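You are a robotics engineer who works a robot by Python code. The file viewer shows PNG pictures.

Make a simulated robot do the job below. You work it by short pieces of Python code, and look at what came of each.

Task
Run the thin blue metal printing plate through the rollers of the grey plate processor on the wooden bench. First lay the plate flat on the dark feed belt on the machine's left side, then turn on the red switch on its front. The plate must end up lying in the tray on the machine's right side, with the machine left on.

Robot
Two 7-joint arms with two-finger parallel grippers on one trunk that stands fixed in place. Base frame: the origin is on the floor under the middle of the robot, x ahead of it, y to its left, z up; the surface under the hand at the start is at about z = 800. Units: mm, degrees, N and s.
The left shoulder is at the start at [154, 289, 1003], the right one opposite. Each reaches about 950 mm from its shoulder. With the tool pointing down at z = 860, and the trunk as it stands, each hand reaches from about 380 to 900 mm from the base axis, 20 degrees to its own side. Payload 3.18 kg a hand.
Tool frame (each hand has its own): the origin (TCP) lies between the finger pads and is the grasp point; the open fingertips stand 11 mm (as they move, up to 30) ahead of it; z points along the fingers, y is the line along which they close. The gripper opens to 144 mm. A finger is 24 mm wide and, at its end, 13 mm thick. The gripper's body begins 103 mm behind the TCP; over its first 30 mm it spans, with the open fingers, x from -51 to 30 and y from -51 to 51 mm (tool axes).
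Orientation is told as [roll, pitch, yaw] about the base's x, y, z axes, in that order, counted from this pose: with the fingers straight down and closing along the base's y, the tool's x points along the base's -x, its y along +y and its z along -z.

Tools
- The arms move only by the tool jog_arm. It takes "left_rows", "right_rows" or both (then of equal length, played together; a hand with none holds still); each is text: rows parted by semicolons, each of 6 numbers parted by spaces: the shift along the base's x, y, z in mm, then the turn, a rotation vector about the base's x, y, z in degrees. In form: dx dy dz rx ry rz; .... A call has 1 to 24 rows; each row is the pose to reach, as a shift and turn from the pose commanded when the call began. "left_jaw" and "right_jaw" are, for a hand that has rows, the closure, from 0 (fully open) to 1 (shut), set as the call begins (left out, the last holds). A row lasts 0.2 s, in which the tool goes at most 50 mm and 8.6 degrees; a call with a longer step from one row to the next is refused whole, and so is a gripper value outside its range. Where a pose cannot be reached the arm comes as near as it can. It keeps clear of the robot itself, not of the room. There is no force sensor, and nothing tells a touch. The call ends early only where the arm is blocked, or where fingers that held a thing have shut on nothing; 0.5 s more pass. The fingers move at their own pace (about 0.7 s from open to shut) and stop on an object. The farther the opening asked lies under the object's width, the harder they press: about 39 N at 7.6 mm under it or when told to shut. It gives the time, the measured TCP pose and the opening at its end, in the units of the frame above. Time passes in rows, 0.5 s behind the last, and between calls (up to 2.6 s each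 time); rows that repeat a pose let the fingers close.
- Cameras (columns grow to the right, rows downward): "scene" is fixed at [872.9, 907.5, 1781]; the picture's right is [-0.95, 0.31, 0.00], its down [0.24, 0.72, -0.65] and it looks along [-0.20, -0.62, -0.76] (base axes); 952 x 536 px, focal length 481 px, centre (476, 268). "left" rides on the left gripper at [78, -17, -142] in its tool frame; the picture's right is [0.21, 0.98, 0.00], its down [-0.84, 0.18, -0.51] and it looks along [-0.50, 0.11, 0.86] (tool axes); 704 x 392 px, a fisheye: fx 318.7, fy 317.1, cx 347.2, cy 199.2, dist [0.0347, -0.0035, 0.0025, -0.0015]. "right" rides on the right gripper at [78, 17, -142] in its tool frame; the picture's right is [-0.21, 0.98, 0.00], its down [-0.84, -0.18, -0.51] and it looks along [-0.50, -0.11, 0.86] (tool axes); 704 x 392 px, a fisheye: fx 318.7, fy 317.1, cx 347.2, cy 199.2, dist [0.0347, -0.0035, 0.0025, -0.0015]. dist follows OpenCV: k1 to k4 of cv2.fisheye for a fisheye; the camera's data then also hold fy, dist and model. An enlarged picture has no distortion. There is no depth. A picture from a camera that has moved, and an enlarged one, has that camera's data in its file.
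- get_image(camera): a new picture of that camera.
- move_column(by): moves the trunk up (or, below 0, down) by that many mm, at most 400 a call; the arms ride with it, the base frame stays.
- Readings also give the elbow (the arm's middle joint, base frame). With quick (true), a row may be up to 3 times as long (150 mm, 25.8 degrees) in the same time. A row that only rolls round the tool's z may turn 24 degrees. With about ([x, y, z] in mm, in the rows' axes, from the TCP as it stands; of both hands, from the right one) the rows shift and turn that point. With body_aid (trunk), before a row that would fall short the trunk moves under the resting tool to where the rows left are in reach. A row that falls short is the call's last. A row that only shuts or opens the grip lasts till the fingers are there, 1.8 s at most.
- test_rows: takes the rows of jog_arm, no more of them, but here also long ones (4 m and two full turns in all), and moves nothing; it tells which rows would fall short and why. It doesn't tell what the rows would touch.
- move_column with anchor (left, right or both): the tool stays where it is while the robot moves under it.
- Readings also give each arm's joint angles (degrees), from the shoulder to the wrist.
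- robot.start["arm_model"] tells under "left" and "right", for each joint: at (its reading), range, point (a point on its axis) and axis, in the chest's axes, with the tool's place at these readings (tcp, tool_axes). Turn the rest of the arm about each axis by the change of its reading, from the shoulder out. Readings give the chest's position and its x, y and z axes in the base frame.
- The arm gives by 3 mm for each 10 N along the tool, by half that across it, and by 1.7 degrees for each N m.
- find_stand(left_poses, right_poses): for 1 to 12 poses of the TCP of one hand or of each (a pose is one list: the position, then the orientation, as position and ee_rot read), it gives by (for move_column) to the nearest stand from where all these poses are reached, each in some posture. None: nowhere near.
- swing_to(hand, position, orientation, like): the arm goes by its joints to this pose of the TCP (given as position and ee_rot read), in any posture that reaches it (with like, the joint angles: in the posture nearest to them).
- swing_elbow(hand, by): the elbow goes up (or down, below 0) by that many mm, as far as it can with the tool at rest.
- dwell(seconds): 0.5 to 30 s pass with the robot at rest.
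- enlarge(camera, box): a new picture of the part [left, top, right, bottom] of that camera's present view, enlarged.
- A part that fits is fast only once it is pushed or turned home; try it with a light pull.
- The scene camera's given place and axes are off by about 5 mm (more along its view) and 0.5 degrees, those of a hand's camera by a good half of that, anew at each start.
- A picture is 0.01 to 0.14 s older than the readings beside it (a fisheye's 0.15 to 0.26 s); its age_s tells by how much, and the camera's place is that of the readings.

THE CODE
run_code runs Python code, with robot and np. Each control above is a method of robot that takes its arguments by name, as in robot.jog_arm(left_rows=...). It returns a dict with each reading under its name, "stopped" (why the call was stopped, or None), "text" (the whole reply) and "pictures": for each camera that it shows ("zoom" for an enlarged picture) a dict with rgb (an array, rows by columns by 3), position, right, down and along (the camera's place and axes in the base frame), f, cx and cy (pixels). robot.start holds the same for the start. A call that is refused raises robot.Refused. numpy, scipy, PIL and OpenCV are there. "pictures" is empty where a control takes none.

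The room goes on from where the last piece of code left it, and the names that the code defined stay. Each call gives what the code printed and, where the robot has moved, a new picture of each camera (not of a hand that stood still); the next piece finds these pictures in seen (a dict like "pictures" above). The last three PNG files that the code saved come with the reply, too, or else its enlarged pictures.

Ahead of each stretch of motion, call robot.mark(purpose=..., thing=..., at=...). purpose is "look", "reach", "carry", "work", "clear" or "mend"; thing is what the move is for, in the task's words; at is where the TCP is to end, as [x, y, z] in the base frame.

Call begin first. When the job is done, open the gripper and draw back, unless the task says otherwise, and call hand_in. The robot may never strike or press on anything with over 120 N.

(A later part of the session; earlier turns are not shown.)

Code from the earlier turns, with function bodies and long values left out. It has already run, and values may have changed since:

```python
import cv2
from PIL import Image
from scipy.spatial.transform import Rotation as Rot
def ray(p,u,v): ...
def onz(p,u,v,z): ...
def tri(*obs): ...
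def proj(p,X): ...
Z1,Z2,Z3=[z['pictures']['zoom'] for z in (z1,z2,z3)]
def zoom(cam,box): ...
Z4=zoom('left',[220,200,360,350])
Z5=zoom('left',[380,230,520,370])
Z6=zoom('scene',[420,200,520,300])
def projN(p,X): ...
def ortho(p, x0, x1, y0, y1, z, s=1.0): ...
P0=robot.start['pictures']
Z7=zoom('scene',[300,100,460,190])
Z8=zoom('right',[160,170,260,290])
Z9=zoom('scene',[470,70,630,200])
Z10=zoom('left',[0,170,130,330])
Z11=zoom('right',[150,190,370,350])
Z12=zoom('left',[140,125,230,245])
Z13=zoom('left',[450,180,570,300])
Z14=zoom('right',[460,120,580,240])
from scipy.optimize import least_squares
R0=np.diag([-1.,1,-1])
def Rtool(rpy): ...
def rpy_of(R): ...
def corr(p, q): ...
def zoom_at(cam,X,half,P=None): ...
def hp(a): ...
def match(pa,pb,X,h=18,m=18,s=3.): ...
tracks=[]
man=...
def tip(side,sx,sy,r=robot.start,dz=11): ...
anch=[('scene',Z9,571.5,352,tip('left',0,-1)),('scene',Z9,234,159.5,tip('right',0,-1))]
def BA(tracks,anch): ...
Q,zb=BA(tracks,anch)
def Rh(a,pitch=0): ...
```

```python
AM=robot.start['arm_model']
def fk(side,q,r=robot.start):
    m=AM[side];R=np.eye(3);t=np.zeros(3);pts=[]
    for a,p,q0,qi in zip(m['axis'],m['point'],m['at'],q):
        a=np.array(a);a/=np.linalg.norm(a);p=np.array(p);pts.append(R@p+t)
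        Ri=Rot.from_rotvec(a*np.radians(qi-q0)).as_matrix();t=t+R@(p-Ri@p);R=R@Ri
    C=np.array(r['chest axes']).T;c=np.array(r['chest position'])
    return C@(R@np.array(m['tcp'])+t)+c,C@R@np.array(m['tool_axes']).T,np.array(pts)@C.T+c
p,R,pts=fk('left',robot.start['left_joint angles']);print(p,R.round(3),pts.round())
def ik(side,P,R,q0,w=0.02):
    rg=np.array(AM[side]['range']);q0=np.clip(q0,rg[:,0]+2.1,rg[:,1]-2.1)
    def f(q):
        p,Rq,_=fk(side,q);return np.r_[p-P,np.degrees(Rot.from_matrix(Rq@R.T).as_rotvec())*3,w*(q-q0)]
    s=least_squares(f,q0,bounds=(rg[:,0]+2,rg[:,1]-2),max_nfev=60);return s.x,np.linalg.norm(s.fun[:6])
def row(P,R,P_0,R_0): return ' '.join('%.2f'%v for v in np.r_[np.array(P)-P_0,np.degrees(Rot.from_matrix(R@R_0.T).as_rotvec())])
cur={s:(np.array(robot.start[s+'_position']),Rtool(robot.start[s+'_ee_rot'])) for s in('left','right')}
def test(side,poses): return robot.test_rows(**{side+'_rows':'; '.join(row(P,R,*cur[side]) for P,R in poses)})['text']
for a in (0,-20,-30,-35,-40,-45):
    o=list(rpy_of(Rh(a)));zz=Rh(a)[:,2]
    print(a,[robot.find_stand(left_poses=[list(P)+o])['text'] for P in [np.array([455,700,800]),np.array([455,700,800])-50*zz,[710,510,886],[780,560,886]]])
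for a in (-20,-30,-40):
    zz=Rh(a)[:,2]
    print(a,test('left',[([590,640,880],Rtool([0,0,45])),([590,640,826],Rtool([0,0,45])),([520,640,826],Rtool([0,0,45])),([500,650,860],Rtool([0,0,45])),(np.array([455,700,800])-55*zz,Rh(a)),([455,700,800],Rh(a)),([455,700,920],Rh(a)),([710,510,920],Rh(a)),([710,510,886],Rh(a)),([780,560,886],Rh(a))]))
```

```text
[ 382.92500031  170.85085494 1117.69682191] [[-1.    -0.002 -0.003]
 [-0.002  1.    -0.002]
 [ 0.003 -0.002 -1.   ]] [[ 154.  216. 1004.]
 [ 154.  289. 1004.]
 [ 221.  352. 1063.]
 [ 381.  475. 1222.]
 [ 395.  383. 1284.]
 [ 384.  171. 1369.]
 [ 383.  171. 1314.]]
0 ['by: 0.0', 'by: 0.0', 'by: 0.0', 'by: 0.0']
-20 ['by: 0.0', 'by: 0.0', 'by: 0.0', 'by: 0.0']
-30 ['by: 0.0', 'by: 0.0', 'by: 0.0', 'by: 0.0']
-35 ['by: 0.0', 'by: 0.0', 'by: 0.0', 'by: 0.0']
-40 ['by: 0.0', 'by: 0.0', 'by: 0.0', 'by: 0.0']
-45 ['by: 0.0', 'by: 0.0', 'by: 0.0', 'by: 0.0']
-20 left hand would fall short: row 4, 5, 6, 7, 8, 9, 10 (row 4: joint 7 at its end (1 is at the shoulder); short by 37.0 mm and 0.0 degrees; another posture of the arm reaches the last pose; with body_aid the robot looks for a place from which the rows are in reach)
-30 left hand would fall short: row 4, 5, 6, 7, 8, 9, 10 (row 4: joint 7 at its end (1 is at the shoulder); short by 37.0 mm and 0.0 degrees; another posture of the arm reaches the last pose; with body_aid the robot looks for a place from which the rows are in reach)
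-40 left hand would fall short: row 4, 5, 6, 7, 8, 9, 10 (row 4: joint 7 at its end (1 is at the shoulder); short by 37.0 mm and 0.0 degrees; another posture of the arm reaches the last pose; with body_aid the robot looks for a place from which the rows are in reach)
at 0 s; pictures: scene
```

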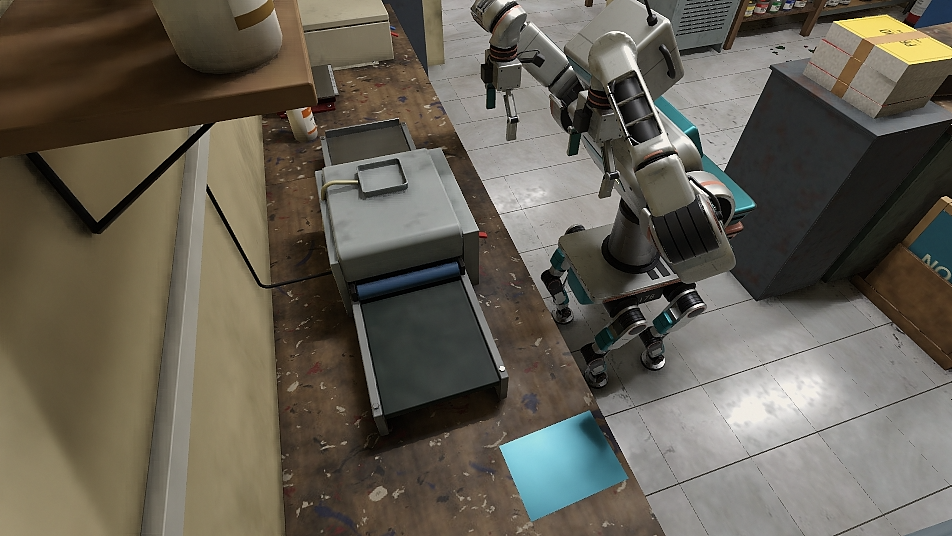

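```python
np.set_printoptions(suppress=True,linewidth=200)
def Rh2(a,pitch=0): return Rh(a,pitch)@np.diag([-1.,-1,1])
def interp(A,B,n):
    rv=Rot.from_matrix(B[1]@A[1].T).as_rotvec()
    return [(np.array(A[0],float)+(np.array(B[0],float)-A[0])*t,Rot.from_rotvec(rv*t).as_matrix()@A[1]) for t in np.arange(1,n+1)/n]
def sim(side,poses,q,start=None,n=6,show=True):
    A=start or cur[side];q=np.array(q,float)
    for B in poses:
        em=0
        for P,R in interp(A,B,n):
            q,e=ik(side,P,R,q);em=max(em,e)
        if show: print('  ',np.round(B[0]),q.round(),'err %.1f'%em,'elbow',fk(side,q)[2][3].round(),'wrist',fk(side,q)[2][5].round())
        A=B
    return q
for nm,RH,yaw in (('ydown',Rh,0),('yup',Rh2,-90)):
  for a in (-30,):
    zz=RH(a)[:,2]
    ps=[([590,640,880],Rtool([0,0,yaw])),([590,640,826],Rtool([0,0,yaw])),([520,640,826],Rtool([0,0,yaw])),([500,650,860],Rtool([0,0,yaw])),(np.array([455,700,800])-55*zz,RH(a)),([455,700,800],RH(a)),([455,700,920],RH(a)),([710,510,920],RH(a)),([710,510,886],RH(a)),([780,560,886],RH(a))]
    print(nm,a,test('left',ps));sim('left',ps,robot.start['left_joint angles'])
rng=np.random.default_rng(0);rg=np.array(AM['left']['range'])
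for nm,RH in (('ydown',Rh),('yup',Rh2)):
    print(nm);S=[]
    for i in range(25):
        q,e=ik('left',np.array([455,700,800.]),RH(-30),rng.uniform(rg[:,0],rg[:,1]),w=0.002)
        if e<1:S.append(q)
    for q in sorted(S,key=lambda q:(q[5]>0,q[2])): print(q.round(),fk('left',q)[2][3].round())
```

```text
ydown -30 left hand would fall short: row 1, 2, 3, 4, 5, 6, 7, 8, 9, 10 (row 1: joint 1, 7 at its end (1 is at the shoulder); short by 375.0 mm and 0.0 degrees; another posture of the arm reaches the last pose; with body_aid the robot looks for a place from which the rows are in reach)
   [590 640 880] [ 168.   78. -131.  102. -130.  107. -170.] err 99.3 elbow [ 236.  640. 1062.] wrist [ 560.  551. 1092.]
   [590 640 826] [ 168.   76. -140.  101. -126.   99. -170.] err 96.7 elbow [ 246.  637. 1068.] wrist [ 572.  553. 1044.]
   [520 640 826] [ 168.   86. -134.  111. -138.  112. -170.] err 100.2 elbow [ 201.  651. 1023.] wrist [ 521.  544. 1040.]
   [500 650 860] [ -64.   76.  105.  122. -131.  101. -170.] err 113.1 elbow [  97.  650. 1016.] wrist [ 421.  574. 1068.]
   [407. 728. 800.] [   0.   32.   75.   95.  -90.   91. -170.] err 86.5 elbow [ 14. 507. 746.] wrist [177. 783. 849.]
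   [455 700 800] [   4.   33.   68.   97.  -90.   87. -170.] err 63.5 elbow [ 34. 512. 740.] wrist [226. 769. 843.]
   [455 700 920] [  10.   41.   75.   95.  -90.   98. -170.] err 48.7 elbow [ 71. 553. 765.] wrist [229. 799. 933.]
   [710 510 920] [  41.   38.   30.  102. -103.   69. -154.] err 12.2 elbow [231. 527. 737.] wrist [493. 635. 920.]
   [710 510 886] [  39.   36.   30.  100. -102.   68. -159.] err 0.0 elbow [222. 515. 724.] wrist [493. 635. 886.]
   [780 560 886] [  54.   40.   22.   79.  -99.   71. -170.] err 0.0 elbow [288. 531. 765.] wrist [563. 685. 886.]
yup -30 left hand would fall short: row 1, 2, 3, 4, 5, 6, 7, 8, 9, 10 (row 1: joint 1, 7 at its end (1 is at the shoulder); short by 468.0 mm and 75.0 degrees; another posture of the arm reaches the last pose; with body_aid the robot looks for a place from which the rows are in reach)
   [590 640 880] [ 163.   74. -145.  122. -162.   83. -170.] err 276.8 elbow [ 256.  635. 1063.] wrist [515. 441. 968.]
   [590 640 826] [ 156.   77. -145.  118. -162.   71. -170.] err 274.1 elbow [ 249.  640. 1040.] wrist [515. 473. 917.]
   [520 640 826] [ 157.   71. -145.  130. -162.   99. -170.] err 278.3 elbow [ 278.  628. 1064.] wrist [485. 395. 935.]
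   [500 650 860] [ 163.   67. -145.  135. -160.  110. -170.] err 297.2 elbow [ 288.  618. 1091.] wrist [471. 361. 970.]
   [407. 728. 800.] [ 147.  126. -125.   73. -159.  -92. -170.] err 309.2 elbow [ -8. 600. 903.] wrist [190. 853. 800.]
   [455 700 800] [ 151.  123. -129.   76. -162.  -86. -170.] err 9.2 elbow [ 13. 609. 897.] wrist [242. 836. 798.]
   [455 700 920] [ 133.  124. -106.   88. -162.  -77. -165.] err 6.7 elbow [-18. 608. 958.] wrist [238. 825. 920.]
   [710 510 920] [ 166.   89. -145.   91. -162.  -45. -170.] err 42.2 elbow [ 188.  653. 1001.] wrist [520. 678. 944.]
   [710 510 886] [  73.   88.  -55.   88. -162.  -47. -170.] err 48.4 elbow [194. 652. 987.] wrist [523. 683. 916.]
   [780 560 886] [  96.   76.  -75.   68. -162.  -54. -170.] err 45.8 elbow [262. 636. 963.] wrist [584. 719. 903.]
ydown
[ 107.  110. -120.   79. -124.  -88.  -17.] [  52.  640. 1012.]
[  33.  106.  -78.   79.  -84. -111.  -24.] [ 158.  647. 1075.]
[ -32.   57.   52.   79. -162.  -81.    5.] [  3. 606. 904.]
[ -64.   68.   56.   79. -131.  -85.  -14.] [ 39. 636. 996.]
[   4.   40.   62.   79.  162. -100.   41.] [ 53. 546. 764.]
[  44.   30.   84.   79.  160. -159.   93.] [225. 500. 713.]
[  44.   30.   85.   79.  161. -161.   94.] [227. 499. 714.]
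[ 151.   62.  128.   79.  -21. -159.    3.] [ 294.  622. 1063.]
[ 131.  117. -127.   79.  -11.   82.  126.] [ 18. 625. 960.]
[ 113.  112. -123.   79.    1.   86.  115.] [  43.  637. 1001.]
[ 58. 106. -93.  79.  20. 102.  93.] [ 122.  648. 1063.]
[ 14. 108. -67.  79.  27. 119.  77.] [ 191.  644. 1081.]
[-26.  54.  53.  79. -37.  82. 144.] [  2. 597. 879.]
[-24.  53.  53.  79. -39.  83. 145.] [  3. 594. 871.]
[ 15.  36.  68.  79. -97. 111. 160.] [ 92. 528. 735.]
yup
[  65.  106.  -97.   79. -100. -100.  157.] [ 112.  648. 1058.]
[  47.  106.  -87.   79.  -91. -106.  156.] [ 137.  648. 1069.]
[  45.  106.  -85.   79.  -90. -106.  156.] [ 141.  648. 1070.]
[ -55.   65.   54.   79. -139.  -83.  170.] [ 25. 630. 974.]
[ -64.   68.   56.   79. -131.  -85.  166.] [ 39. 636. 996.]
[  35.   31.   79.   79.  153. -140. -104.] [185. 505. 710.]
[ 165.  131. -125.   79.  -51.   86.  -29.] [  9. 580. 838.]
[ 168.  133. -124.   79.  -55.   88.  -27.] [ 13. 575. 824.]
[ 26. 107. -74.  79.  25. 113. -98.] [ 169.  647. 1078.]
[  19.  107.  -70.   79.   26.  117. -101.] [ 182.  645. 1080.]
[-22.  52.  53.  79. -41.  83. -34.] [  3. 591. 864.]
[  28.   33.   75.   79. -120.  128.  -25.] [149. 511. 714.]
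[  31.   32.   77.   79. -127.  133.  -28.] [165. 508. 712.]
[ 160.   65.  126.   79.   26.  144. -123.] [ 267.  630. 1073.]
at 0 s; pictures: scene
```

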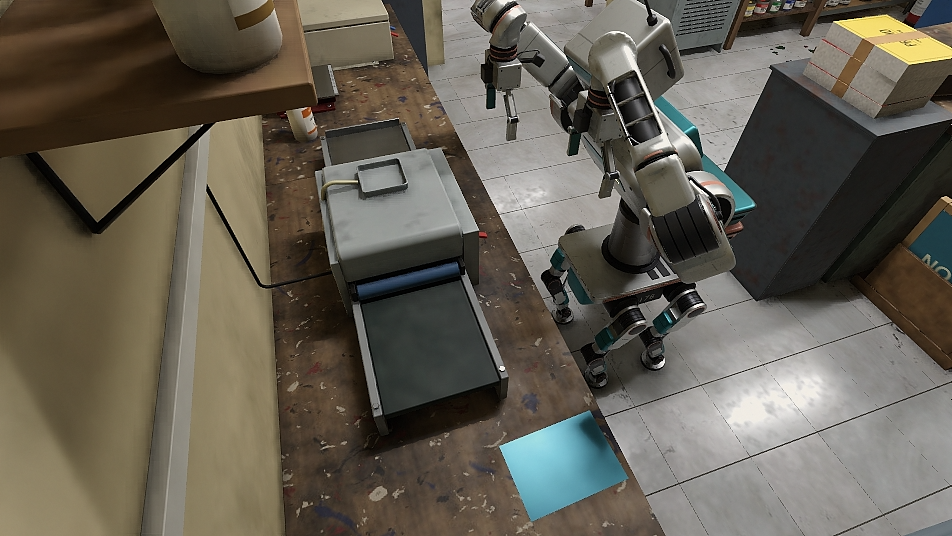

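```python
for yaw in (90,135,170):
  for a in (-30,-40):
    RH=Rh2;zz=RH(a)[:,2]
    ps=[([590,640,880],Rtool([0,0,yaw])),([590,640,826],Rtool([0,0,yaw])),([520,640,826],Rtool([0,0,yaw])),([510,645,860],Rtool([0,0,yaw])),(np.array([455,700,800])-55*zz,RH(a)),([455,700,800],RH(a)),([455,700,920],RH(a)),([710,510,920],RH(a)),([710,510,886],RH(a)),([780,560,886],RH(a)),([780,500,886],RH(a))]
    print(yaw,a,test('left',ps))
    if yaw==135 or a==-30: sim('left',ps,robot.start['left_joint angles'])
```

```text
90 -30 left hand would fall short: row 8, 9, 10, 11 (row 8: joint 5, 7 at its end (1 is at the shoulder); short by 228.0 mm and 0.0 degrees; another posture of the arm reaches the last pose; with body_aid the robot looks for a place from which the rows are in reach)
   [590 640 880] [ 147.   76. -102.   81. -133.  131. -133.] err 0.0 elbow [ 263.  635. 1049.] wrist [ 590.  640. 1131.]
   [590 640 826] [ 140.   78. -102.   84. -128.  120. -126.] err 0.0 elbow [ 256.  639. 1032.] wrist [ 590.  640. 1077.]
   [520 640 826] [ 142.   89. -101.   97. -133.  126. -127.] err 0.0 elbow [ 189.  653. 1011.] wrist [ 520.  640. 1077.]
   [510 645 860] [ 145.   90.  -98.   96. -139.  136. -134.] err 0.0 elbow [ 187.  653. 1014.] wrist [ 510.  645. 1111.]
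   [407. 728. 800.] [ 143.  124. -126.   73.  -29.   92.  -48.] err 0.0 elbow [ -7. 606. 919.] wrist [190. 853. 800.]
   [455 700 800] [ 145.  122. -128.   79.  -25.   81.  -44.] err 0.0 elbow [  5. 610. 915.] wrist [238. 825. 800.]
   [455 700 920] [ 134.  124. -106.   88.  -27.   77.  -27.] err 0.0 elbow [-18. 608. 954.] wrist [238. 826. 920.]
   [710 510 920] [ 148.   94. -129.  102.   14.   28.  -35.] err 0.0 elbow [162. 654. 985.] wrist [493. 636. 920.]
   [710 510 886] [ 148.   92. -135.  100.   25.   31.  -49.] err 0.0 elbow [171. 654. 988.] wrist [493. 635. 886.]
   [780 560 886] [ 141.   78. -136.   79.   30.   46.  -52.] err 0.0 elbow [ 255.  640. 1018.] wrist [563. 685. 886.]
   [780 500 886] [ 140.   78. -132.   89.   40.   36.  -59.] err 0.0 elbow [ 252.  641. 1016.] wrist [563. 625. 886.]
90 -40 left hand would fall short: row 8, 9, 10, 11 (row 8: joint 5, 7 at its end (1 is at the shoulder); short by 113.0 mm and 0.0 degrees; another posture of the arm reaches the last pose; with body_aid the robot looks for a place from which the rows are in reach)
135 -30 left hand would fall short: row 8, 9, 10, 11 (row 8: joint 5, 7 at its end (1 is at the shoulder); short by 228.0 mm and 0.0 degrees; another posture of the arm reaches the last pose; with body_aid the robot looks for a place from which the rows are in reach)
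   [590 640 880] [ 142.   76.  -96.   81. -136.  133.  -89.] err 0.0 elbow [ 264.  635. 1043.] wrist [ 590.  640. 1131.]
   [590 640 826] [ 134.   78.  -95.   84. -130.  122.  -82.] err 0.0 elbow [ 256.  639. 1026.] wrist [ 590.  640. 1077.]
   [520 640 826] [ 136.   89.  -94.   97. -133.  126.  -82.] err 0.0 elbow [ 189.  653. 1011.] wrist [ 520.  640. 1077.]
   [510 645 860] [ 139.   90.  -92.   96. -139.  136.  -89.] err 0.0 elbow [ 187.  653. 1014.] wrist [ 510.  645. 1111.]
   [407. 728. 800.] [ 168.  134. -119.   73.  -62.   99.  -32.] err 0.0 elbow [  7. 570. 823.] wrist [190. 853. 800.]
   [455 700 800] [ 168.  133. -124.   79.  -55.   88.  -27.] err 0.0 elbow [ 13. 575. 824.] wrist [238. 826. 800.]
   [455 700 920] [ 162.  129. -109.   88.  -55.   84.  -11.] err 0.0 elbow [  4. 589. 860.] wrist [238. 826. 920.]
   [710 510 920] [ 166.   96. -145.  102.    7.   27.  -29.] err 0.0 elbow [160. 653. 972.] wrist [493. 636. 920.]
   [710 510 886] [ 159.   93. -145.  100.   23.   31.  -47.] err 0.0 elbow [170. 654. 983.] wrist [493. 635. 886.]
   [780 560 886] [ 147.   76. -144.   79.   34.   48.  -54.] err 0.0 elbow [ 260.  638. 1028.] wrist [563. 685. 886.]
   [780 500 886] [ 146.   77. -140.   89.   44.   38.  -62.] err 0.0 elbow [ 256.  639. 1025.] wrist [563. 625. 886.]
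135 -40 left hand would fall short: row 8, 9, 10, 11 (row 8: joint 5, 7 at its end (1 is at the shoulder); short by 114.0 mm and 0.0 degrees; another posture of the arm reaches the last pose; with body_aid the robot looks for a place from which the rows are in reach)
   [590 640 880] [ 142.   76.  -96.   81. -136.  133.  -89.] err 0.0 elbow [ 264.  635. 1043.] wrist [ 590.  640. 1131.]
   [590 640 826] [ 134.   78.  -95.   84. -130.  122.  -82.] err 0.0 elbow [ 256.  639. 1026.] wrist [ 590.  640. 1077.]
   [520 640 826] [ 136.   89.  -94.   97. -133.  126.  -82.] err 0.0 elbow [ 189.  653. 1011.] wrist [ 520.  640. 1077.]
   [510 645 860] [ 139.   90.  -92.   96. -139.  136.  -89.] err 0.0 elbow [ 187.  653. 1014.] wrist [ 510.  645. 1111.]
   [413. 735. 800.] [ 159.  118. -133.   57.  -48.  113.  -53.] err 0.0 elbow [ 50. 622. 895.] wrist [221. 897. 800.]
   [455 700 800] [ 161.  120. -133.   67.  -44.  100.  -44.] err 0.0 elbow [ 46. 617. 885.] wrist [263. 861. 800.]
   [455 700 920] [ 152.  120. -111.   77.  -46.   97.  -27.] err 0.0 elbow [ 27. 620. 914.] wrist [263. 861. 920.]
   [710 510 920] [ 161.   89. -144.   91.    6.   46.  -34.] err 0.0 elbow [ 191.  653. 1001.] wrist [518. 671. 920.]
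   [710 510 886] [ 155.   86. -145.   90.   14.   50.  -45.] err 0.0 elbow [ 203.  651. 1005.] wrist [518. 671. 886.]
   [780 560 886] [ 140.   70. -142.   65.   23.   68.  -51.] err 0.0 elbow [ 298.  624. 1028.] wrist [588. 721. 886.]
   [780 500 886] [ 143.   72. -141.   78.   28.   55.  -53.] err 0.0 elbow [ 285.  629. 1032.] wrist [588. 661. 886.]
170 -30 left hand would fall short: row 5, 6, 7, 8, 9, 10, 11 (row 5: joint 5 at its end (1 is at the shoulder); short by 72.0 mm and 140.0 degrees; another posture of the arm reaches the last pose; with body_aid the robot looks for a place from which the rows are in reach)
   [590 640 880] [ 137.   76.  -91.   81. -139.  135.  -55.] err 0.0 elbow [ 266.  635. 1037.] wrist [ 590.  640. 1131.]
   [590 640 826] [ 130.   78.  -89.   84. -132.  124.  -48.] err 0.0 elbow [ 257.  639. 1020.] wrist [ 590.  640. 1077.]
   [520 640 826] [ 131.   89.  -89.   97. -133.  126.  -47.] err 0.0 elbow [ 189.  653. 1011.] wrist [ 520.  640. 1077.]
   [510 645 860] [ 134.   90.  -86.   96. -139.  136.  -54.] err 0.0 elbow [ 187.  653. 1013.] wrist [ 510.  645. 1111.]
   [407. 728. 800.] [ 168.  134. -119.   73.  -63.   99.  -31.] err 0.0 elbow [  8. 570. 822.] wrist [190. 853. 800.]
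   [455 700 800] [ 168.  133. -124.   79.  -55.   88.  -27.] err 0.0 elbow [ 13. 575. 824.] wrist [238. 826. 800.]
   [455 700 920] [ 162.  129. -109.   88.  -55.   84.  -11.] err 0.0 elbow [  4. 589. 860.] wrist [238. 826. 920.]
   [710 510 920] [ 166.   96. -145.  102.    7.   27.  -29.] err 0.0 elbow [160. 653. 972.] wrist [493. 636. 920.]
   [710 510 886] [ 159.   93. -145.  100.   23.   31.  -47.] err 0.0 elbow [170. 654. 983.] wrist [493. 635. 886.]
   [780 560 886] [ 147.   76. -144.   79.   34.   48.  -54.] err 0.0 elbow [ 260.  638. 1028.] wrist [563. 685. 886.]
   [780 500 886] [ 146.   77. -140.   89.   44.   38.  -62.] err 0.0 elbow [ 256.  639. 1025.] wrist [563. 625. 886.]
170 -40 left hand would fall short: row 5, 8, 9, 10, 11 (row 5: joint 5 at its end (1 is at the shoulder); short by 73.0 mm and 142.0 degrees; another posture of the arm reaches the last pose; with body_aid the robot looks for a place from which the rows are in reach)
at 0 s; pictures: scene
```

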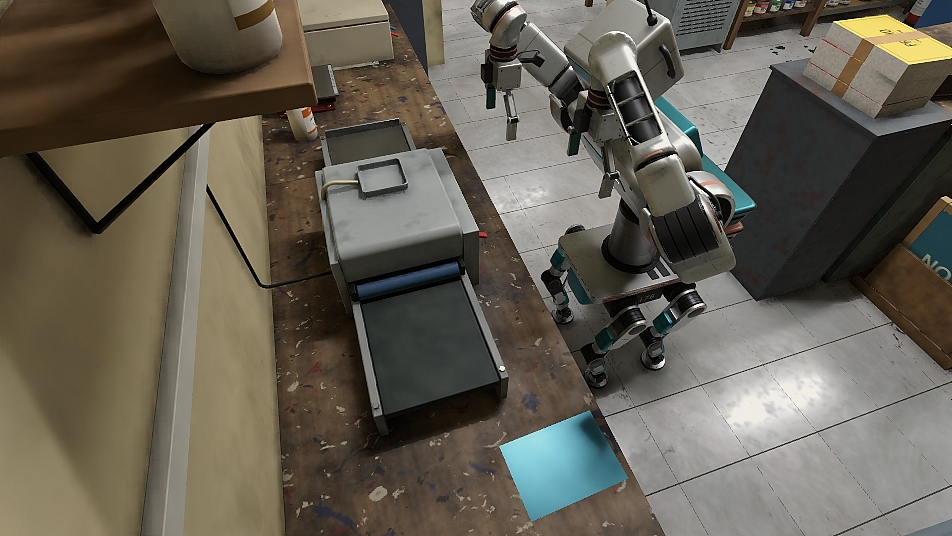

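```python
for a,b in ((-40,-44),(-42,-46),(-40,-50),(-35,-50),(-30,-50),(-20,-50),(-30,-55),(-30,-60),(0,-55),(0,-60),(0,-70),(0,-80)):
    yaw=90;RH=Rh2;zz=RH(a)[:,2]
    ps=[([590,640,880],Rtool([0,0,yaw])),([590,640,826],Rtool([0,0,yaw])),([520,620,826],Rtool([0,0,yaw])),([510,625,860],Rtool([0,0,yaw])),(np.array([455,680,800])-55*zz,RH(a)),([455,680,800],RH(a)),([465,670,910],RH((a+b)/2)),([580,620,915],RH(b)),([710,510,915],RH(b)),([710,510,886],RH(b)),([680,560,886],RH(b)),([780,560,886],RH(b)),([780,500,886],RH(b))]
    print(a,b,test('left',ps))
```

```text
-40 -44 left hand would fall short: row 9, 10, 11, 12, 13 (row 9: joint 1, 3, 5, 7 at its end (1 is at the shoulder); short by 65.0 mm and 0.0 degrees; another posture of the arm reaches the last pose; with body_aid the robot looks for a place from which the rows are in reach)
-42 -46 left hand would fall short: row 9, 10, 11, 12, 13 (row 9: joint 1, 3, 7 at its end (1 is at the shoulder); short by 70.0 mm and 0.0 degrees; another posture of the arm reaches the last pose; with body_aid the robot looks for a place from which the rows are in reach)
-40 -50 left hand would fall short: row 9, 10, 11, 12, 13 (row 9: joint 3, 7 at its end (1 is at the shoulder); short by 75.0 mm and 0.0 degrees; another posture of the arm reaches the last pose; with body_aid the robot looks for a place from which the rows are in reach)
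-35 -50 left hand would fall short: row 9, 10, 11, 12, 13 (row 9: joint 3, 7 at its end (1 is at the shoulder); short by 76.0 mm and 0.0 degrees; another posture of the arm reaches the last pose; with body_aid the robot looks for a place from which the rows are in reach)
-30 -50 left hand would fall short: row 6, 9, 10, 11, 12, 13 (row 6: joint 5, 7 at its end (1 is at the shoulder); short by 26.0 mm and 0.0 degrees; another posture of the arm reaches the last pose; with body_aid the robot looks for a place from which the rows are in reach)
-20 -50 left hand would fall short: row 5, 6, 7, 9, 10, 11, 12, 13 (row 5: joint 5, 7 at its end (1 is at the shoulder); short by 47.0 mm and 67.0 degrees; another posture of the arm reaches the last pose; with body_aid the robot looks for a place from which the rows are in reach)
-30 -55 left hand would fall short: row 6 (row 6: joint 5, 7 at its end (1 is at the shoulder); short by 26.0 mm and 0.0 degrees; another posture of the arm reaches the last pose; with body_aid the robot looks for a place from which the rows are in reach)
-30 -60 left hand would fall short: row 6, 12 (row 6: joint 5, 7 at its end (1 is at the shoulder); short by 26.0 mm and 0.0 degrees; another posture of the arm reaches the last pose; with body_aid the robot looks for a place from which the rows are in reach)
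0 -55 left hand would fall short: row 5, 6, 7 (row 5: joint 4, 5 at its end (1 is at the shoulder); short by 67.0 mm and 91.0 degrees; another posture of the arm reaches the last pose; with body_aid the robot looks for a place from which the rows are in reach)
0 -60 left hand would fall short: row 5, 6, 7, 12 (row 5: joint 4, 5 at its end (1 is at the shoulder); short by 67.0 mm and 91.0 degrees; another posture of the arm reaches the last pose; with body_aid the robot looks for a place from which the rows are in reach)
0 -70 left hand would fall short: row 5, 6, 7, 12, 13 (row 5: joint 4, 5 at its end (1 is at the shoulder); short by 67.0 mm and 91.0 degrees; the last pose is in reach with the trunk moved by -50.0 mm; with body_aid the robot looks for a place from which the rows are in reach)
0 -80 left hand would fall short: row 5, 6, 7, 8, 11, 12, 13 (row 5: joint 4, 5 at its end (1 is at the shoulder); short by 67.0 mm and 91.0 degrees; no clear posture reaches the last pose from here; it does with the tool turned by [21.0, 4.0, 21.0] degrees about the base axes; with body_aid the robot looks for a place from which the rows are in reach)
at 0 s; pictures: scene
```

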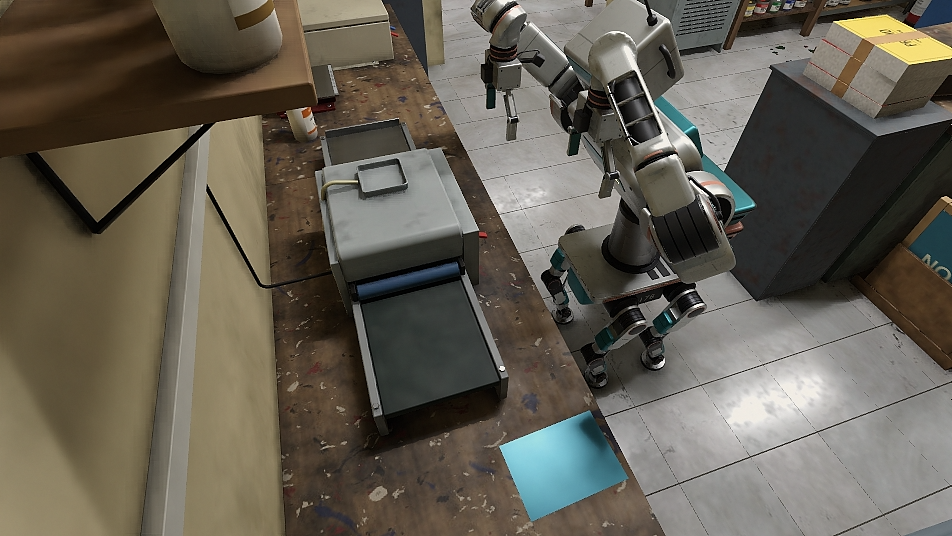

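```python
for yaw in (65,90):
  for a,b in ((-40,-44),(-42,-46),(-35,-50),(-30,-45),(-30,-34),(-20,-45)):
    RH=Rh;zz=RH(a)[:,2]
    ps=[([590,640,880],Rtool([0,0,yaw])),([590,640,826],Rtool([0,0,yaw])),([520,640,826],Rtool([0,0,yaw])),([510,645,850],Rtool([0,0,yaw])),(np.array([450,700,800])-55*zz,RH(a)),([450,700,800],RH(a)),([465,680,910],RH((a+b)/2)),([580,620,915],RH(b)),([710,510,915],RH(b)),([710,510,886],RH(b)),([680,560,886],RH(b)),([780,560,886],RH(b)),([780,500,886],RH(b))]
    print(yaw,a,b,test('left',ps))
```

```text
65 -40 -44 left hand would fall short: row 5, 6, 7, 8, 9, 10, 11, 12, 13 (row 5: joint 7 at its end (1 is at the shoulder); short by 83.0 mm and 54.0 degrees; another posture of the arm reaches the last pose; with body_aid the robot looks for a place from which the rows are in reach)
65 -42 -46 left hand would fall short: row 5, 6, 7, 8, 9, 10, 11, 12, 13 (row 5: joint 7 at its end (1 is at the shoulder); short by 85.0 mm and 56.0 degrees; another posture of the arm reaches the last pose; with body_aid the robot looks for a place from which the rows are in reach)
65 -35 -50 left hand would fall short: row 5, 6, 7, 8, 9, 10, 11, 12, 13 (row 5: joint 7 at its end (1 is at the shoulder); short by 77.0 mm and 50.0 degrees; another posture of the arm reaches the last pose; with body_aid the robot looks for a place from which the rows are in reach)
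65 -30 -45 left hand would fall short: row 5, 6, 7, 8, 9, 10, 11, 12, 13 (row 5: joint 7 at its end (1 is at the shoulder); short by 70.0 mm and 46.0 degrees; another posture of the arm reaches the last pose; with body_aid the robot looks for a place from which the rows are in reach)
65 -30 -34 left hand would fall short: row 5, 6, 7, 8, 9, 10, 11, 12, 13 (row 5: joint 7 at its end (1 is at the shoulder); short by 70.0 mm and 46.0 degrees; another posture of the arm reaches the last pose; with body_aid the robot looks for a place from which the rows are in reach)
65 -20 -45 left hand would fall short: row 5, 6, 7, 8, 9, 10, 11, 12, 13 (row 5: joint 7 at its end (1 is at the shoulder); short by 52.0 mm and 35.0 degrees; another posture of the arm reaches the last pose; with body_aid the robot looks for a place from which the rows are in reach)
90 -40 -44 left hand would fall short: row 5, 6, 7, 8, 9, 10, 11, 12, 13 (row 5: joint 7 at its end (1 is at the shoulder); short by 60.0 mm and 44.0 degrees; another posture of the arm reaches the last pose; with body_aid the robot looks for a place from which the rows are in reach)
90 -42 -46 left hand would fall short: row 5, 6, 7, 8, 9, 10, 11, 12, 13 (row 5: joint 7 at its end (1 is at the shoulder); short by 64.0 mm and 45.0 degrees; another posture of the arm reaches the last pose; with body_aid the robot looks for a place from which the rows are in reach)
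90 -35 -50 left hand would fall short: row 5, 6, 7, 8, 9, 10, 11, 12, 13 (row 5: joint 7 at its end (1 is at the shoulder); short by 55.0 mm and 39.0 degrees; another posture of the arm reaches the last pose; with body_aid the robot looks for a place from which the rows are in reach)
90 -30 -45 left hand would fall short: row 5, 6, 7, 8, 9, 10, 11, 12, 13 (row 5: joint 7 at its end (1 is at the shoulder); short by 49.0 mm and 34.0 degrees; another posture of the arm reaches the last pose; with body_aid the robot looks for a place from which the rows are in reach)
90 -30 -34 left hand would fall short: row 5, 6, 7, 8, 9, 10, 11, 12, 13 (row 5: joint 7 at its end (1 is at the shoulder); short by 49.0 mm and 34.0 degrees; another posture of the arm reaches the last pose; with body_aid the robot looks for a place from which the rows are in reach)
90 -20 -45 left hand would fall short: row 5, 6, 7, 8, 9, 10, 11, 12, 13 (row 5: joint 1, 7 at its end (1 is at the shoulder); short by 35.0 mm and 24.0 degrees; another posture of the arm reaches the last pose; with body_aid the robot looks for a place from which the rows are in reach)
at 0 s; pictures: scene
```

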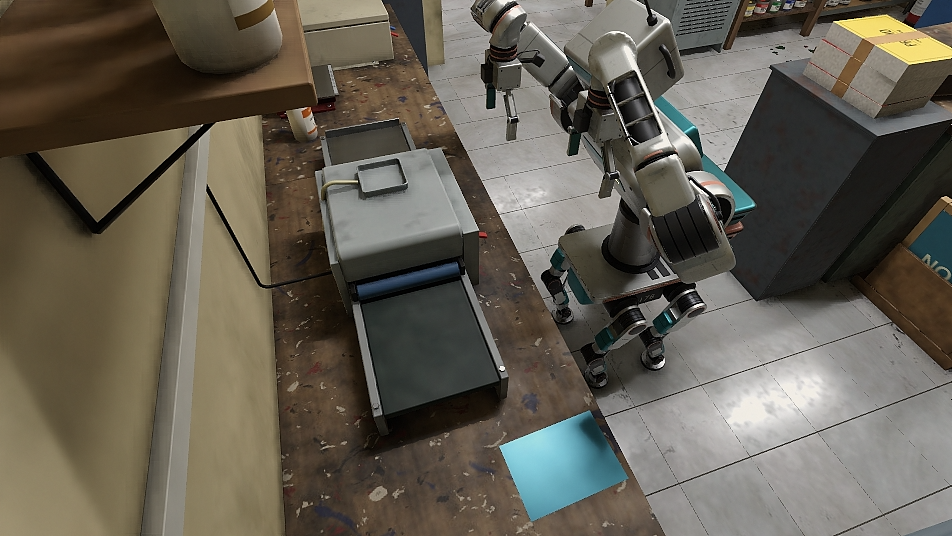

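```python
import time
def short(t): return t[:130]
def slerp(Ra,Rb,t): return Rot.from_rotvec(Rot.from_matrix(Rb@Ra.T).as_rotvec()*t).as_matrix()@Ra
t0=time.time()
for yaw in (60,75,110):
  for th in (40,46,52):
    a=-th+3.5;b=-th;RH=Rh2;za=RH(a)[:,2];zb_=RH(b)[:,2];Rd=Rtool([0,0,yaw])
    G=np.array([476,683,800])-30*za;Pl=np.array([747,494,886])-30*zb_
    ps=[([598,641,880],Rd),([598,641,826],Rd),([523,641,826],Rd),([515,645,850],Rd),([430,670,870],slerp(Rd,RH(a),.6)),(G+[-70,0,0],RH(a)),(G,RH(a)),(G+[10,-10,110],RH(a)),([600,610,915],RH(b)),(Pl+[0,0,25],RH(b)),(Pl,RH(b)),(Pl+[0,50,0],RH(b)),(Pl+[70,50,0],RH(b)),(Pl+[70,0,0],RH(b))]
    print(yaw,th,short(test('left',ps)))
print(time.time()-t0)
```

```text
60 40 left hand would fall short: row 5, 6 (row 5: joint 1, 3, 6 at its end (1 is at the shoulder); short by 27.0 mm and 30.0 degrees; a
60 46 left hand would fall short: row 5, 6 (row 5: joint 1, 3, 6 at its end (1 is at the shoulder); short by 32.0 mm and 37.0 degrees; a
60 52 left hand would fall short: row 5, 6, 7, 8, 9, 10 (row 5: joint 1, 3, 6, 7 at its end (1 is at the shoulder); short by 35.0 mm and
75 40 left hand would fall short: row 6, 10, 11, 12, 13, 14 (row 6: joint 7 at its end (1 is at the shoulder); short by 75.0 mm and 248.
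75 46 left hand would fall short: row 5, 6, 10, 11, 12, 13, 14 (row 5: joint 1, 6 at its end (1 is at the shoulder); short by 20.0 mm an
75 52 left hand would fall short: row 5, 6 (row 5: joint 1, 6 at its end (1 is at the shoulder); short by 28.0 mm and 29.0 degrees; anot
110 40 left hand would fall short: row 6, 10, 11, 12, 13, 14 (row 6: joint 7 at its end (1 is at the shoulder); short by 55.0 mm and 184.
110 46 left hand would fall short: row 6, 10, 11, 12, 13, 14 (row 6: joint 7 at its end (1 is at the shoulder); short by 55.0 mm and 190.
110 52 left hand would fall short: row 6 (row 6: joint 7 at its end (1 is at the shoulder); short by 57.0 mm and 196.0 degrees; another p
21.0643253326416
at 0 s; pictures: scene
```

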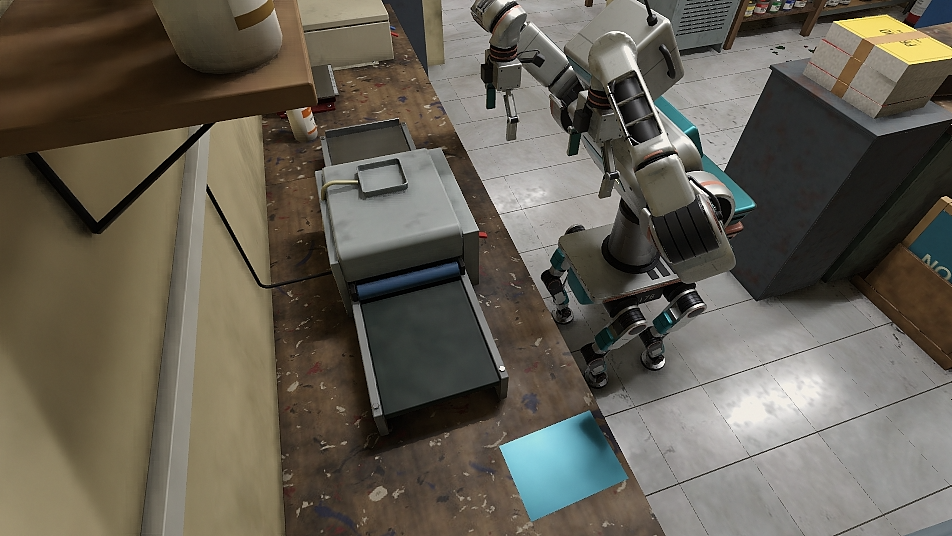

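```python
def Rmix(yaw,a,t,az0=0.):
    # tool axis tips from straight down to level, azimuth from az0 to a; the roll blends in
    def frame(t):
        az=np.radians(az0+(a-az0)*t);ax=np.array([np.sin(az),-np.cos(az),0])
        return Rot.from_rotvec(ax*np.pi/2*t).as_matrix()
    Rend=frame(1).T@Rh2(a);y1=rpy_of(Rend)[2]%360
    return frame(t)@Rtool([0,0,yaw+(y1-yaw)*t])
for yaw in (110,135):
 for az0 in (-20,-45):
  for th in (44,52):
    a=-th+3.5;b=-th;RH=Rh2;za=RH(a)[:,2];zb_=RH(b)[:,2];Rd=Rtool([0,0,yaw])
    G=np.array([476,683,800])-30*za;Pl=np.array([747,494,886])-30*zb_
    ps=[([598,641,880],Rd),([598,641,826],Rd),([523,641,826],Rd),([515,645,850],Rd),([480,665,860],Rmix(yaw,a,.33,az0)),([425,688,850],Rmix(yaw,a,.67,az0)),(G+[-70,0,0],RH(a)),(G,RH(a)),(G+[10,-10,110],RH(a)),([600,610,915],RH(b)),(Pl+[0,0,25],RH(b)),(Pl,RH(b)),(Pl+[0,50,0],RH(b)),(Pl+[70,50,0],RH(b)),(Pl+[70,0,0],RH(b))]
    print(yaw,az0,th,test('left',ps)[:170])
sim('left',ps,robot.start['left_joint angles'])
```

```text
110 -20 44 left hand would fall short: row 6, 7, 8, 11, 12, 13, 14, 15 (row 6: joint 7 at its end (1 is at the shoulder); short by 36.0 mm and 184.0 degrees; another posture of the 
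110 -20 52 left hand would fall short: row 6, 7 (row 6: joint 7 at its end (1 is at the shoulder); short by 38.0 mm and 193.0 degrees; another posture of the arm reaches the last po
110 -45 44 left hand would fall short: row 6, 7, 11, 12, 13, 14, 15 (row 6: joint 7 at its end (1 is at the shoulder); short by 37.0 mm and 192.0 degrees; another posture of the arm
110 -45 52 left hand would fall short: row 6, 7 (row 6: joint 7 at its end (1 is at the shoulder); short by 38.0 mm and 199.0 degrees; another posture of the arm reaches the last po
135 -20 44 left hand would fall short: row 6, 7, 11, 12, 13, 14, 15 (row 6: joint 7 at its end (1 is at the shoulder); short by 34.0 mm and 178.0 degrees; another posture of the arm
135 -20 52 left hand would fall short: row 6, 7 (row 6: joint 7 at its end (1 is at the shoulder); short by 34.0 mm and 184.0 degrees; another posture of the arm reaches the last po
135 -45 44 left hand would fall short: row 6, 7, 11, 12, 13, 14, 15 (row 6: joint 7 at its end (1 is at the shoulder); short by 36.0 mm and 182.0 degrees; another posture of the arm
135 -45 52 left hand would fall short: row 6, 7 (row 6: joint 7 at its end (1 is at the shoulder); short by 37.0 mm and 188.0 degrees; another posture of the arm reaches the last po
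   [598 641 880] [ 141.   75.  -96.   79. -136.  132.  -89.] err 0.0 elbow [ 272.  633. 1044.] wrist [ 598.  641. 1131.]
   [598 641 826] [ 134.   77.  -95.   82. -130.  122.  -82.] err 0.0 elbow [ 264.  637. 1026.] wrist [ 598.  641. 1077.]
   [523 641 826] [ 136.   89.  -94.   96. -133.  126.  -82.] err 0.0 elbow [ 192.  652. 1012.] wrist [ 523.  641. 1077.]
   [515 645 850] [ 138.   89.  -92.   96. -137.  133.  -87.] err 0.0 elbow [ 189.  653. 1013.] wrist [ 515.  645. 1101.]
   [480 665 860] [ 148.  106.  -97.   93. -109.  114.  -63.] err 0.0 elbow [ 93. 648. 968.] wrist [ 394.  755. 1078.]
   [425 688 850] [ 158.  119. -106.   81.  -88.  114.  -53.] err 0.0 elbow [ 38. 621. 904.] wrist [277. 848. 974.]
   [386. 705. 800.] [ 168.  123. -128.   59.  -70.  128.  -55.] err 0.0 elbow [ 49. 609. 861.] wrist [220. 893. 800.]
   [456. 705. 800.] [ 168.  111. -145.   55.  -49.  117.  -56.] err 1.1 elbow [ 95. 635. 901.] wrist [289. 892. 801.]
   [466. 695. 910.] [ 159.  113. -120.   67.  -51.  111.  -36.] err 0.0 elbow [ 72. 635. 919.] wrist [300. 883. 910.]
   [600 610 915] [ 167.   98. -142.   73.  -27.   89.  -34.] err 0.0 elbow [150. 652. 963.] wrist [446. 808. 915.]
   [729. 518. 911.] [ 147.   74. -143.   71.    7.   75.  -47.] err 0.0 elbow [ 270.  634. 1034.] wrist [574. 715. 911.]
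   [729. 518. 886.] [ 143.   73. -142.   70.   10.   77.  -51.] err 0.0 elbow [ 279.  632. 1027.] wrist [574. 715. 886.]
   [729. 568. 886.] [ 137.   70. -142.   57.    7.   90.  -54.] err 0.0 elbow [ 299.  624. 1021.] wrist [574. 765. 886.]
   [799. 568. 886.] [ 121.   54. -138.   29.   13.  103.  -53.] err 0.0 elbow [387. 571. 984.] wrist [644. 765. 886.]
   [799. 518. 886.] [ 131.   59. -139.   51.   16.   86.  -52.] err 0.0 elbow [ 359.  592. 1017.] wrist [644. 715. 886.]
at 0 s; pictures: scene
```

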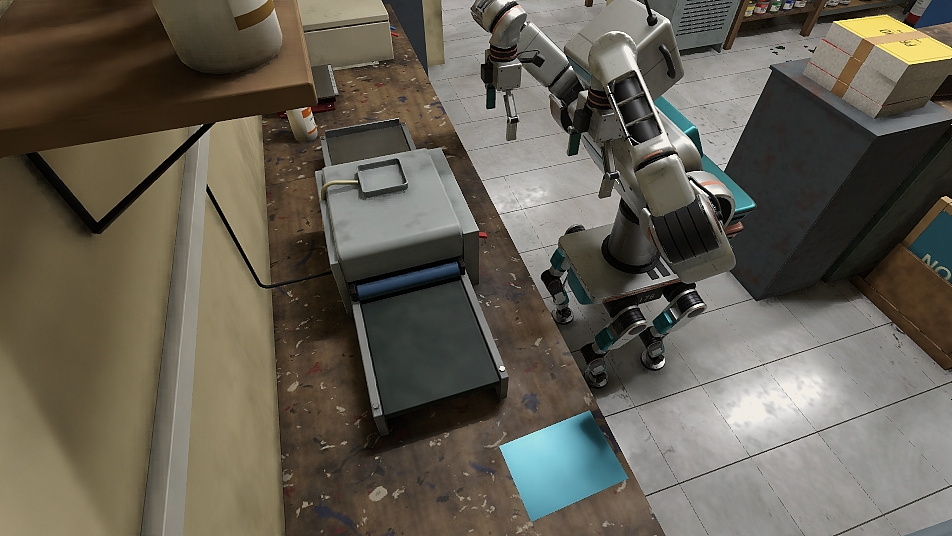

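```python
def rows_of(poses,start):
    out=[];prev=np.zeros(3)
    for P,R in poses:
        v=np.degrees(Rot.from_matrix(R@start[1].T).as_rotvec());n=np.linalg.norm(v)
        if n>1:
            v2=v*(n-360)/n
            if np.linalg.norm(v2-prev)<np.linalg.norm(v-prev): v=v2
        prev=v;out.append(' '.join('%.2f'%x for x in np.r_[np.array(P)-start[0],v]))
    return '; '.join(out)
def test(side,poses): return robot.test_rows(**{side+'_rows':rows_of(poses,cur[side])})['text']
for yaw in (90,135):
  for th in (35,42,48):
    az0=-10;a=-th+3.5;b=-th;RH=Rh2;za=RH(a)[:,2];zb_=RH(b)[:,2];Rd=Rtool([0,0,yaw])
    G=np.array([476,683,800])-30*za;Pl=np.array([747,494,886])-30*zb_
    ps=[([598,641,880],Rd),([598,641,826],Rd),([523,641,826],Rd),([515,645,850],Rd),([480,665,860],Rmix(yaw,a,.33,az0)),([425,688,850],Rmix(yaw,a,.67,az0)),(G+[-70,0,0],RH(a)),(G,RH(a)),(G+[10,-10,110],RH(a)),([600,610,915],RH(b)),(Pl+[0,0,25],RH(b)),(Pl,RH(b)),(Pl+[0,50,0],RH(b)),(Pl+[70,50,0],RH(b)),(Pl+[70,0,0],RH(b)),(Pl+[50,30,0],RH(b)),([580,500,890],RH(b)),([570,125,890],RH(-55)),([570,125,940],RH(-55))]
    print(yaw,az0,th,test('left',ps)[:170])
```

```text
90 -10 35 every row is in reach
90 -10 42 every row is in reach
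90 -10 48 every row is in reach
135 -10 35 every row is in reach
135 -10 42 every row is in reach
135 -10 48 every row is in reach
at 0 s; pictures: scene
```

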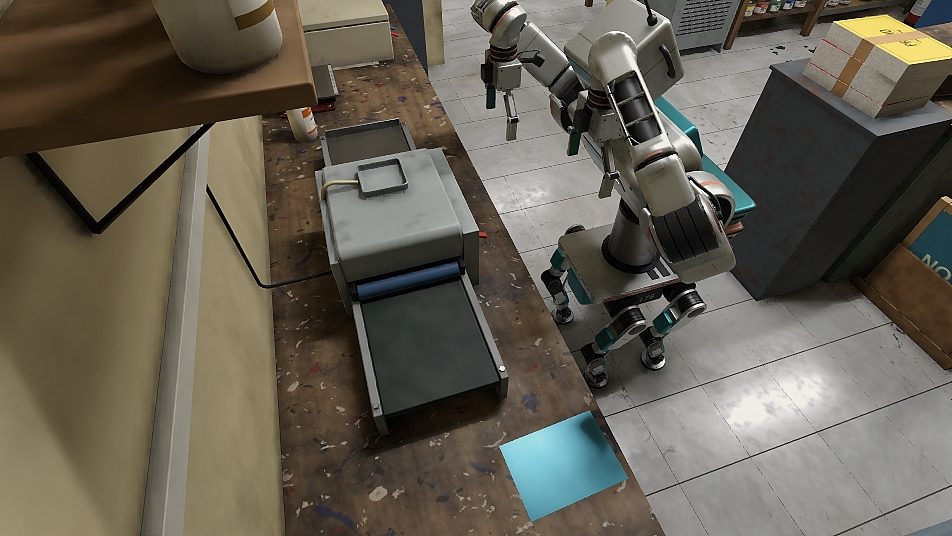

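```python
def C(p,c): return corr(p,Q[c])
print('floor pts',[onz(C(Z3,'left'),*q,0).round() for q in [(585,358),(700,425),(600,310),(704,205),(480,270),(640,85)]])
print('bench corner',onz(C(Z3,'left'),612,320,799).round())
pc=np.array([onz(C(Z1,'scene'),*q,799.5) for q in [(543.5,104),(677.5,338),(343,487),(233,228)]]);print(pc.round(1),pc.mean(0),[np.linalg.norm(pc[i]-pc[i-1]).round(1) for i in range(4)])
print(' edge',[onz(C(Z1,'scene'),*q,798.5).round(1) for q in [(528,0),(805,536)]])
Image.fromarray(zoom('left',[520,130,700,390])['rgb']).save('a.png')
```

```text
floor pts [array([ 895., 2156.,    0.]), array([ 992., 2519.,    0.]), array([ 792., 2095.,    0.]), array([ 566., 2096.,    0.]), array([ 763., 1814.,    0.]), array([ 406., 1813.,    0.])]
bench corner [488. 875. 799.]
[[512.4 560.7 799.5]
 [503.3 710.5 799.5]
 [713.  723.5 799.5]
 [722.5 574.1 799.5]] [612.79021123 642.21494477 799.5       ] [np.float64(210.4), np.float64(150.0), np.float64(210.1), np.float64(149.8)]
 edge [array([489.4, 492.8, 798.5]), array([489.2, 820.1, 798.5])]
at 0 s; pictures: a.png
```

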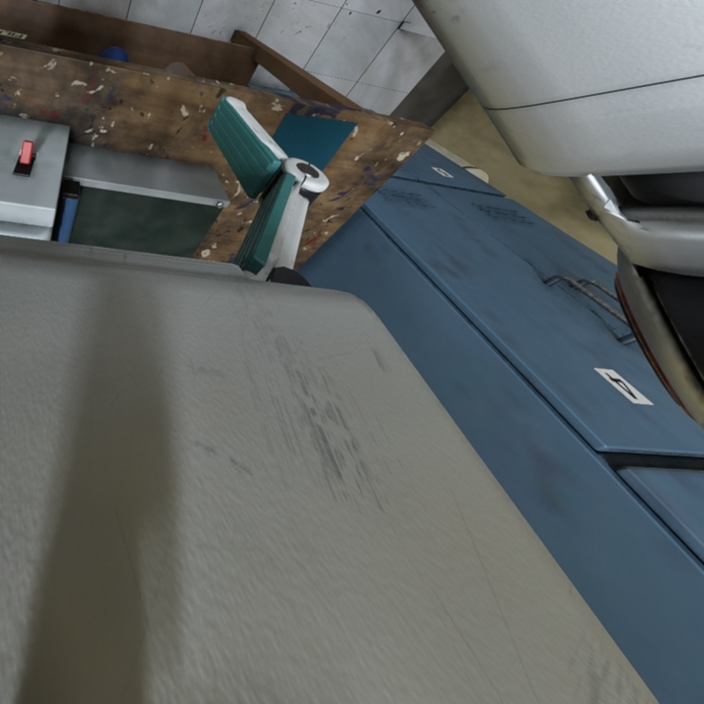

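```python
from scipy.interpolate import CubicSpline,PchipInterpolator
from math import comb
def ease(n,a=0.25,b=0.25):
    t=(np.arange(n*20)+.5)/(n*20);v=np.minimum(1,np.minimum(t/max(a,1e-6),(1-t)/max(b,1e-6)));s=np.cumsum(v)/v.sum();return s[19::20]
def bez(pts,t):
    n=len(pts)-1;return sum(comb(n,i)*t**i*(1-t)**(n-i)*np.array(p,float) for i,p in enumerate(pts))
def steps(side,ps):
    a=[cur[side]]+ps
    return max(np.linalg.norm(np.array(q[0])-p[0]) for p,q in zip(a,a[1:])),max(np.degrees(Rot.from_matrix(q[1]@p[1].T).magnitude()) for p,q in zip(a,a[1:]))
def go(side,ps,jaw=None):
    global last
    kw={side+'_rows':rows_of(ps,cur[side])}
    if jaw is not None: kw[side+'_jaw']=jaw
    last=robot.jog_arm(**kw);cur[side]=(np.array(ps[-1][0],float),ps[-1][1])
    print('stopped',last['stopped'],'cmd',cur[side][0].round(1),rpy_of(cur[side][1]).round(1));print('\n'.join(l for l in last['text'].split('\n') if not l.startswith('right' if side=='left' else 'left')))
    return last
P,R=cur['left'];Rd=Rtool([0,0,135])
ps=[(bez([P,[520,480,1060],[595,642,960],[595,642,865]],t),slerp(R,Rd,t)) for t in ease(22,.2,.25)]
print(steps('left',ps));t=test('left',ps);print(t)
if t.startswith('every'):
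    robot.mark(purpose='reach',thing='blue printing plate',at=[595,642,826])
    go('left',ps,1.0)
```

```text
(np.float64(52.205893192317404), np.float64(7.912024523055779))
every row is in reach
Traceback (most recent call last):
  File "code16", line 22, in <module>
    go('left',ps,1.0)
    ~~^^^^^^^^^^^^^^^
  File "code16", line 14, in go
    last=robot.jog_arm(**kw);cur[side]=(np.array(ps[-1][0],float),ps[-1][1])
Refused: row 5 steps farther than a row can; nothing moved
at 0 s; pictures: scene
```

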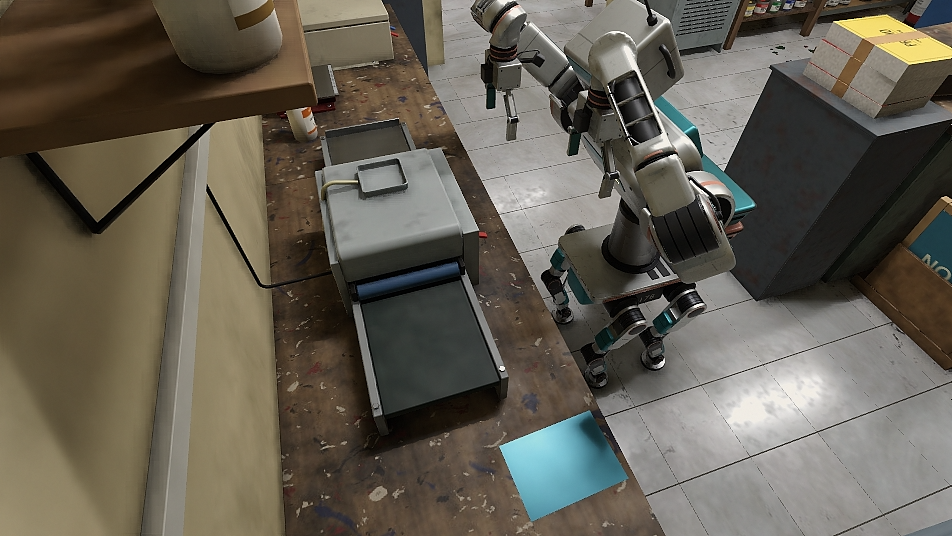

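```python
ps=[(bez([P,[500,440,1065],[595,642,970],[595,642,865]],t),slerp(R,Rd,t)) for t in ease(22,.2,.25)]
print(steps('left',ps));t=test('left',ps);print(t)
if t.startswith('every'):
    robot.mark(purpose='reach',thing='blue printing plate',at=[595,642,826])
    go('left',ps,1.0)
```

```text
(np.float64(48.156265037273464), np.float64(7.912024523055779))
every row is in reach
stopped None cmd [595. 642. 865.] [  0.   0. 135.]
time_s: 4.9
left_position: [594.0, 641.5, 864.5]
left_ee_rot: [0.1, -0.1, 135.2]
left_width: 0.0
left_joint angles: [134.6, 76.1, -89.5, 80.2, -137.4, 132.0, -88.9]
left_elbow: [269.3, 633.8, 1033.1]
left joints allow a turn about the tool's z of: [80.0, -270.0]
trunk travel left (down, up): [-93.0, 277.0]
chest position: [137.3, 0.5, 1013.7]
chest axes: [[0.8607, 0.0001, -0.5092], [0.0, 1.0, 0.0], [0.5092, 0.0, 0.8607]]
at 5 s; pictures: scene, left
```

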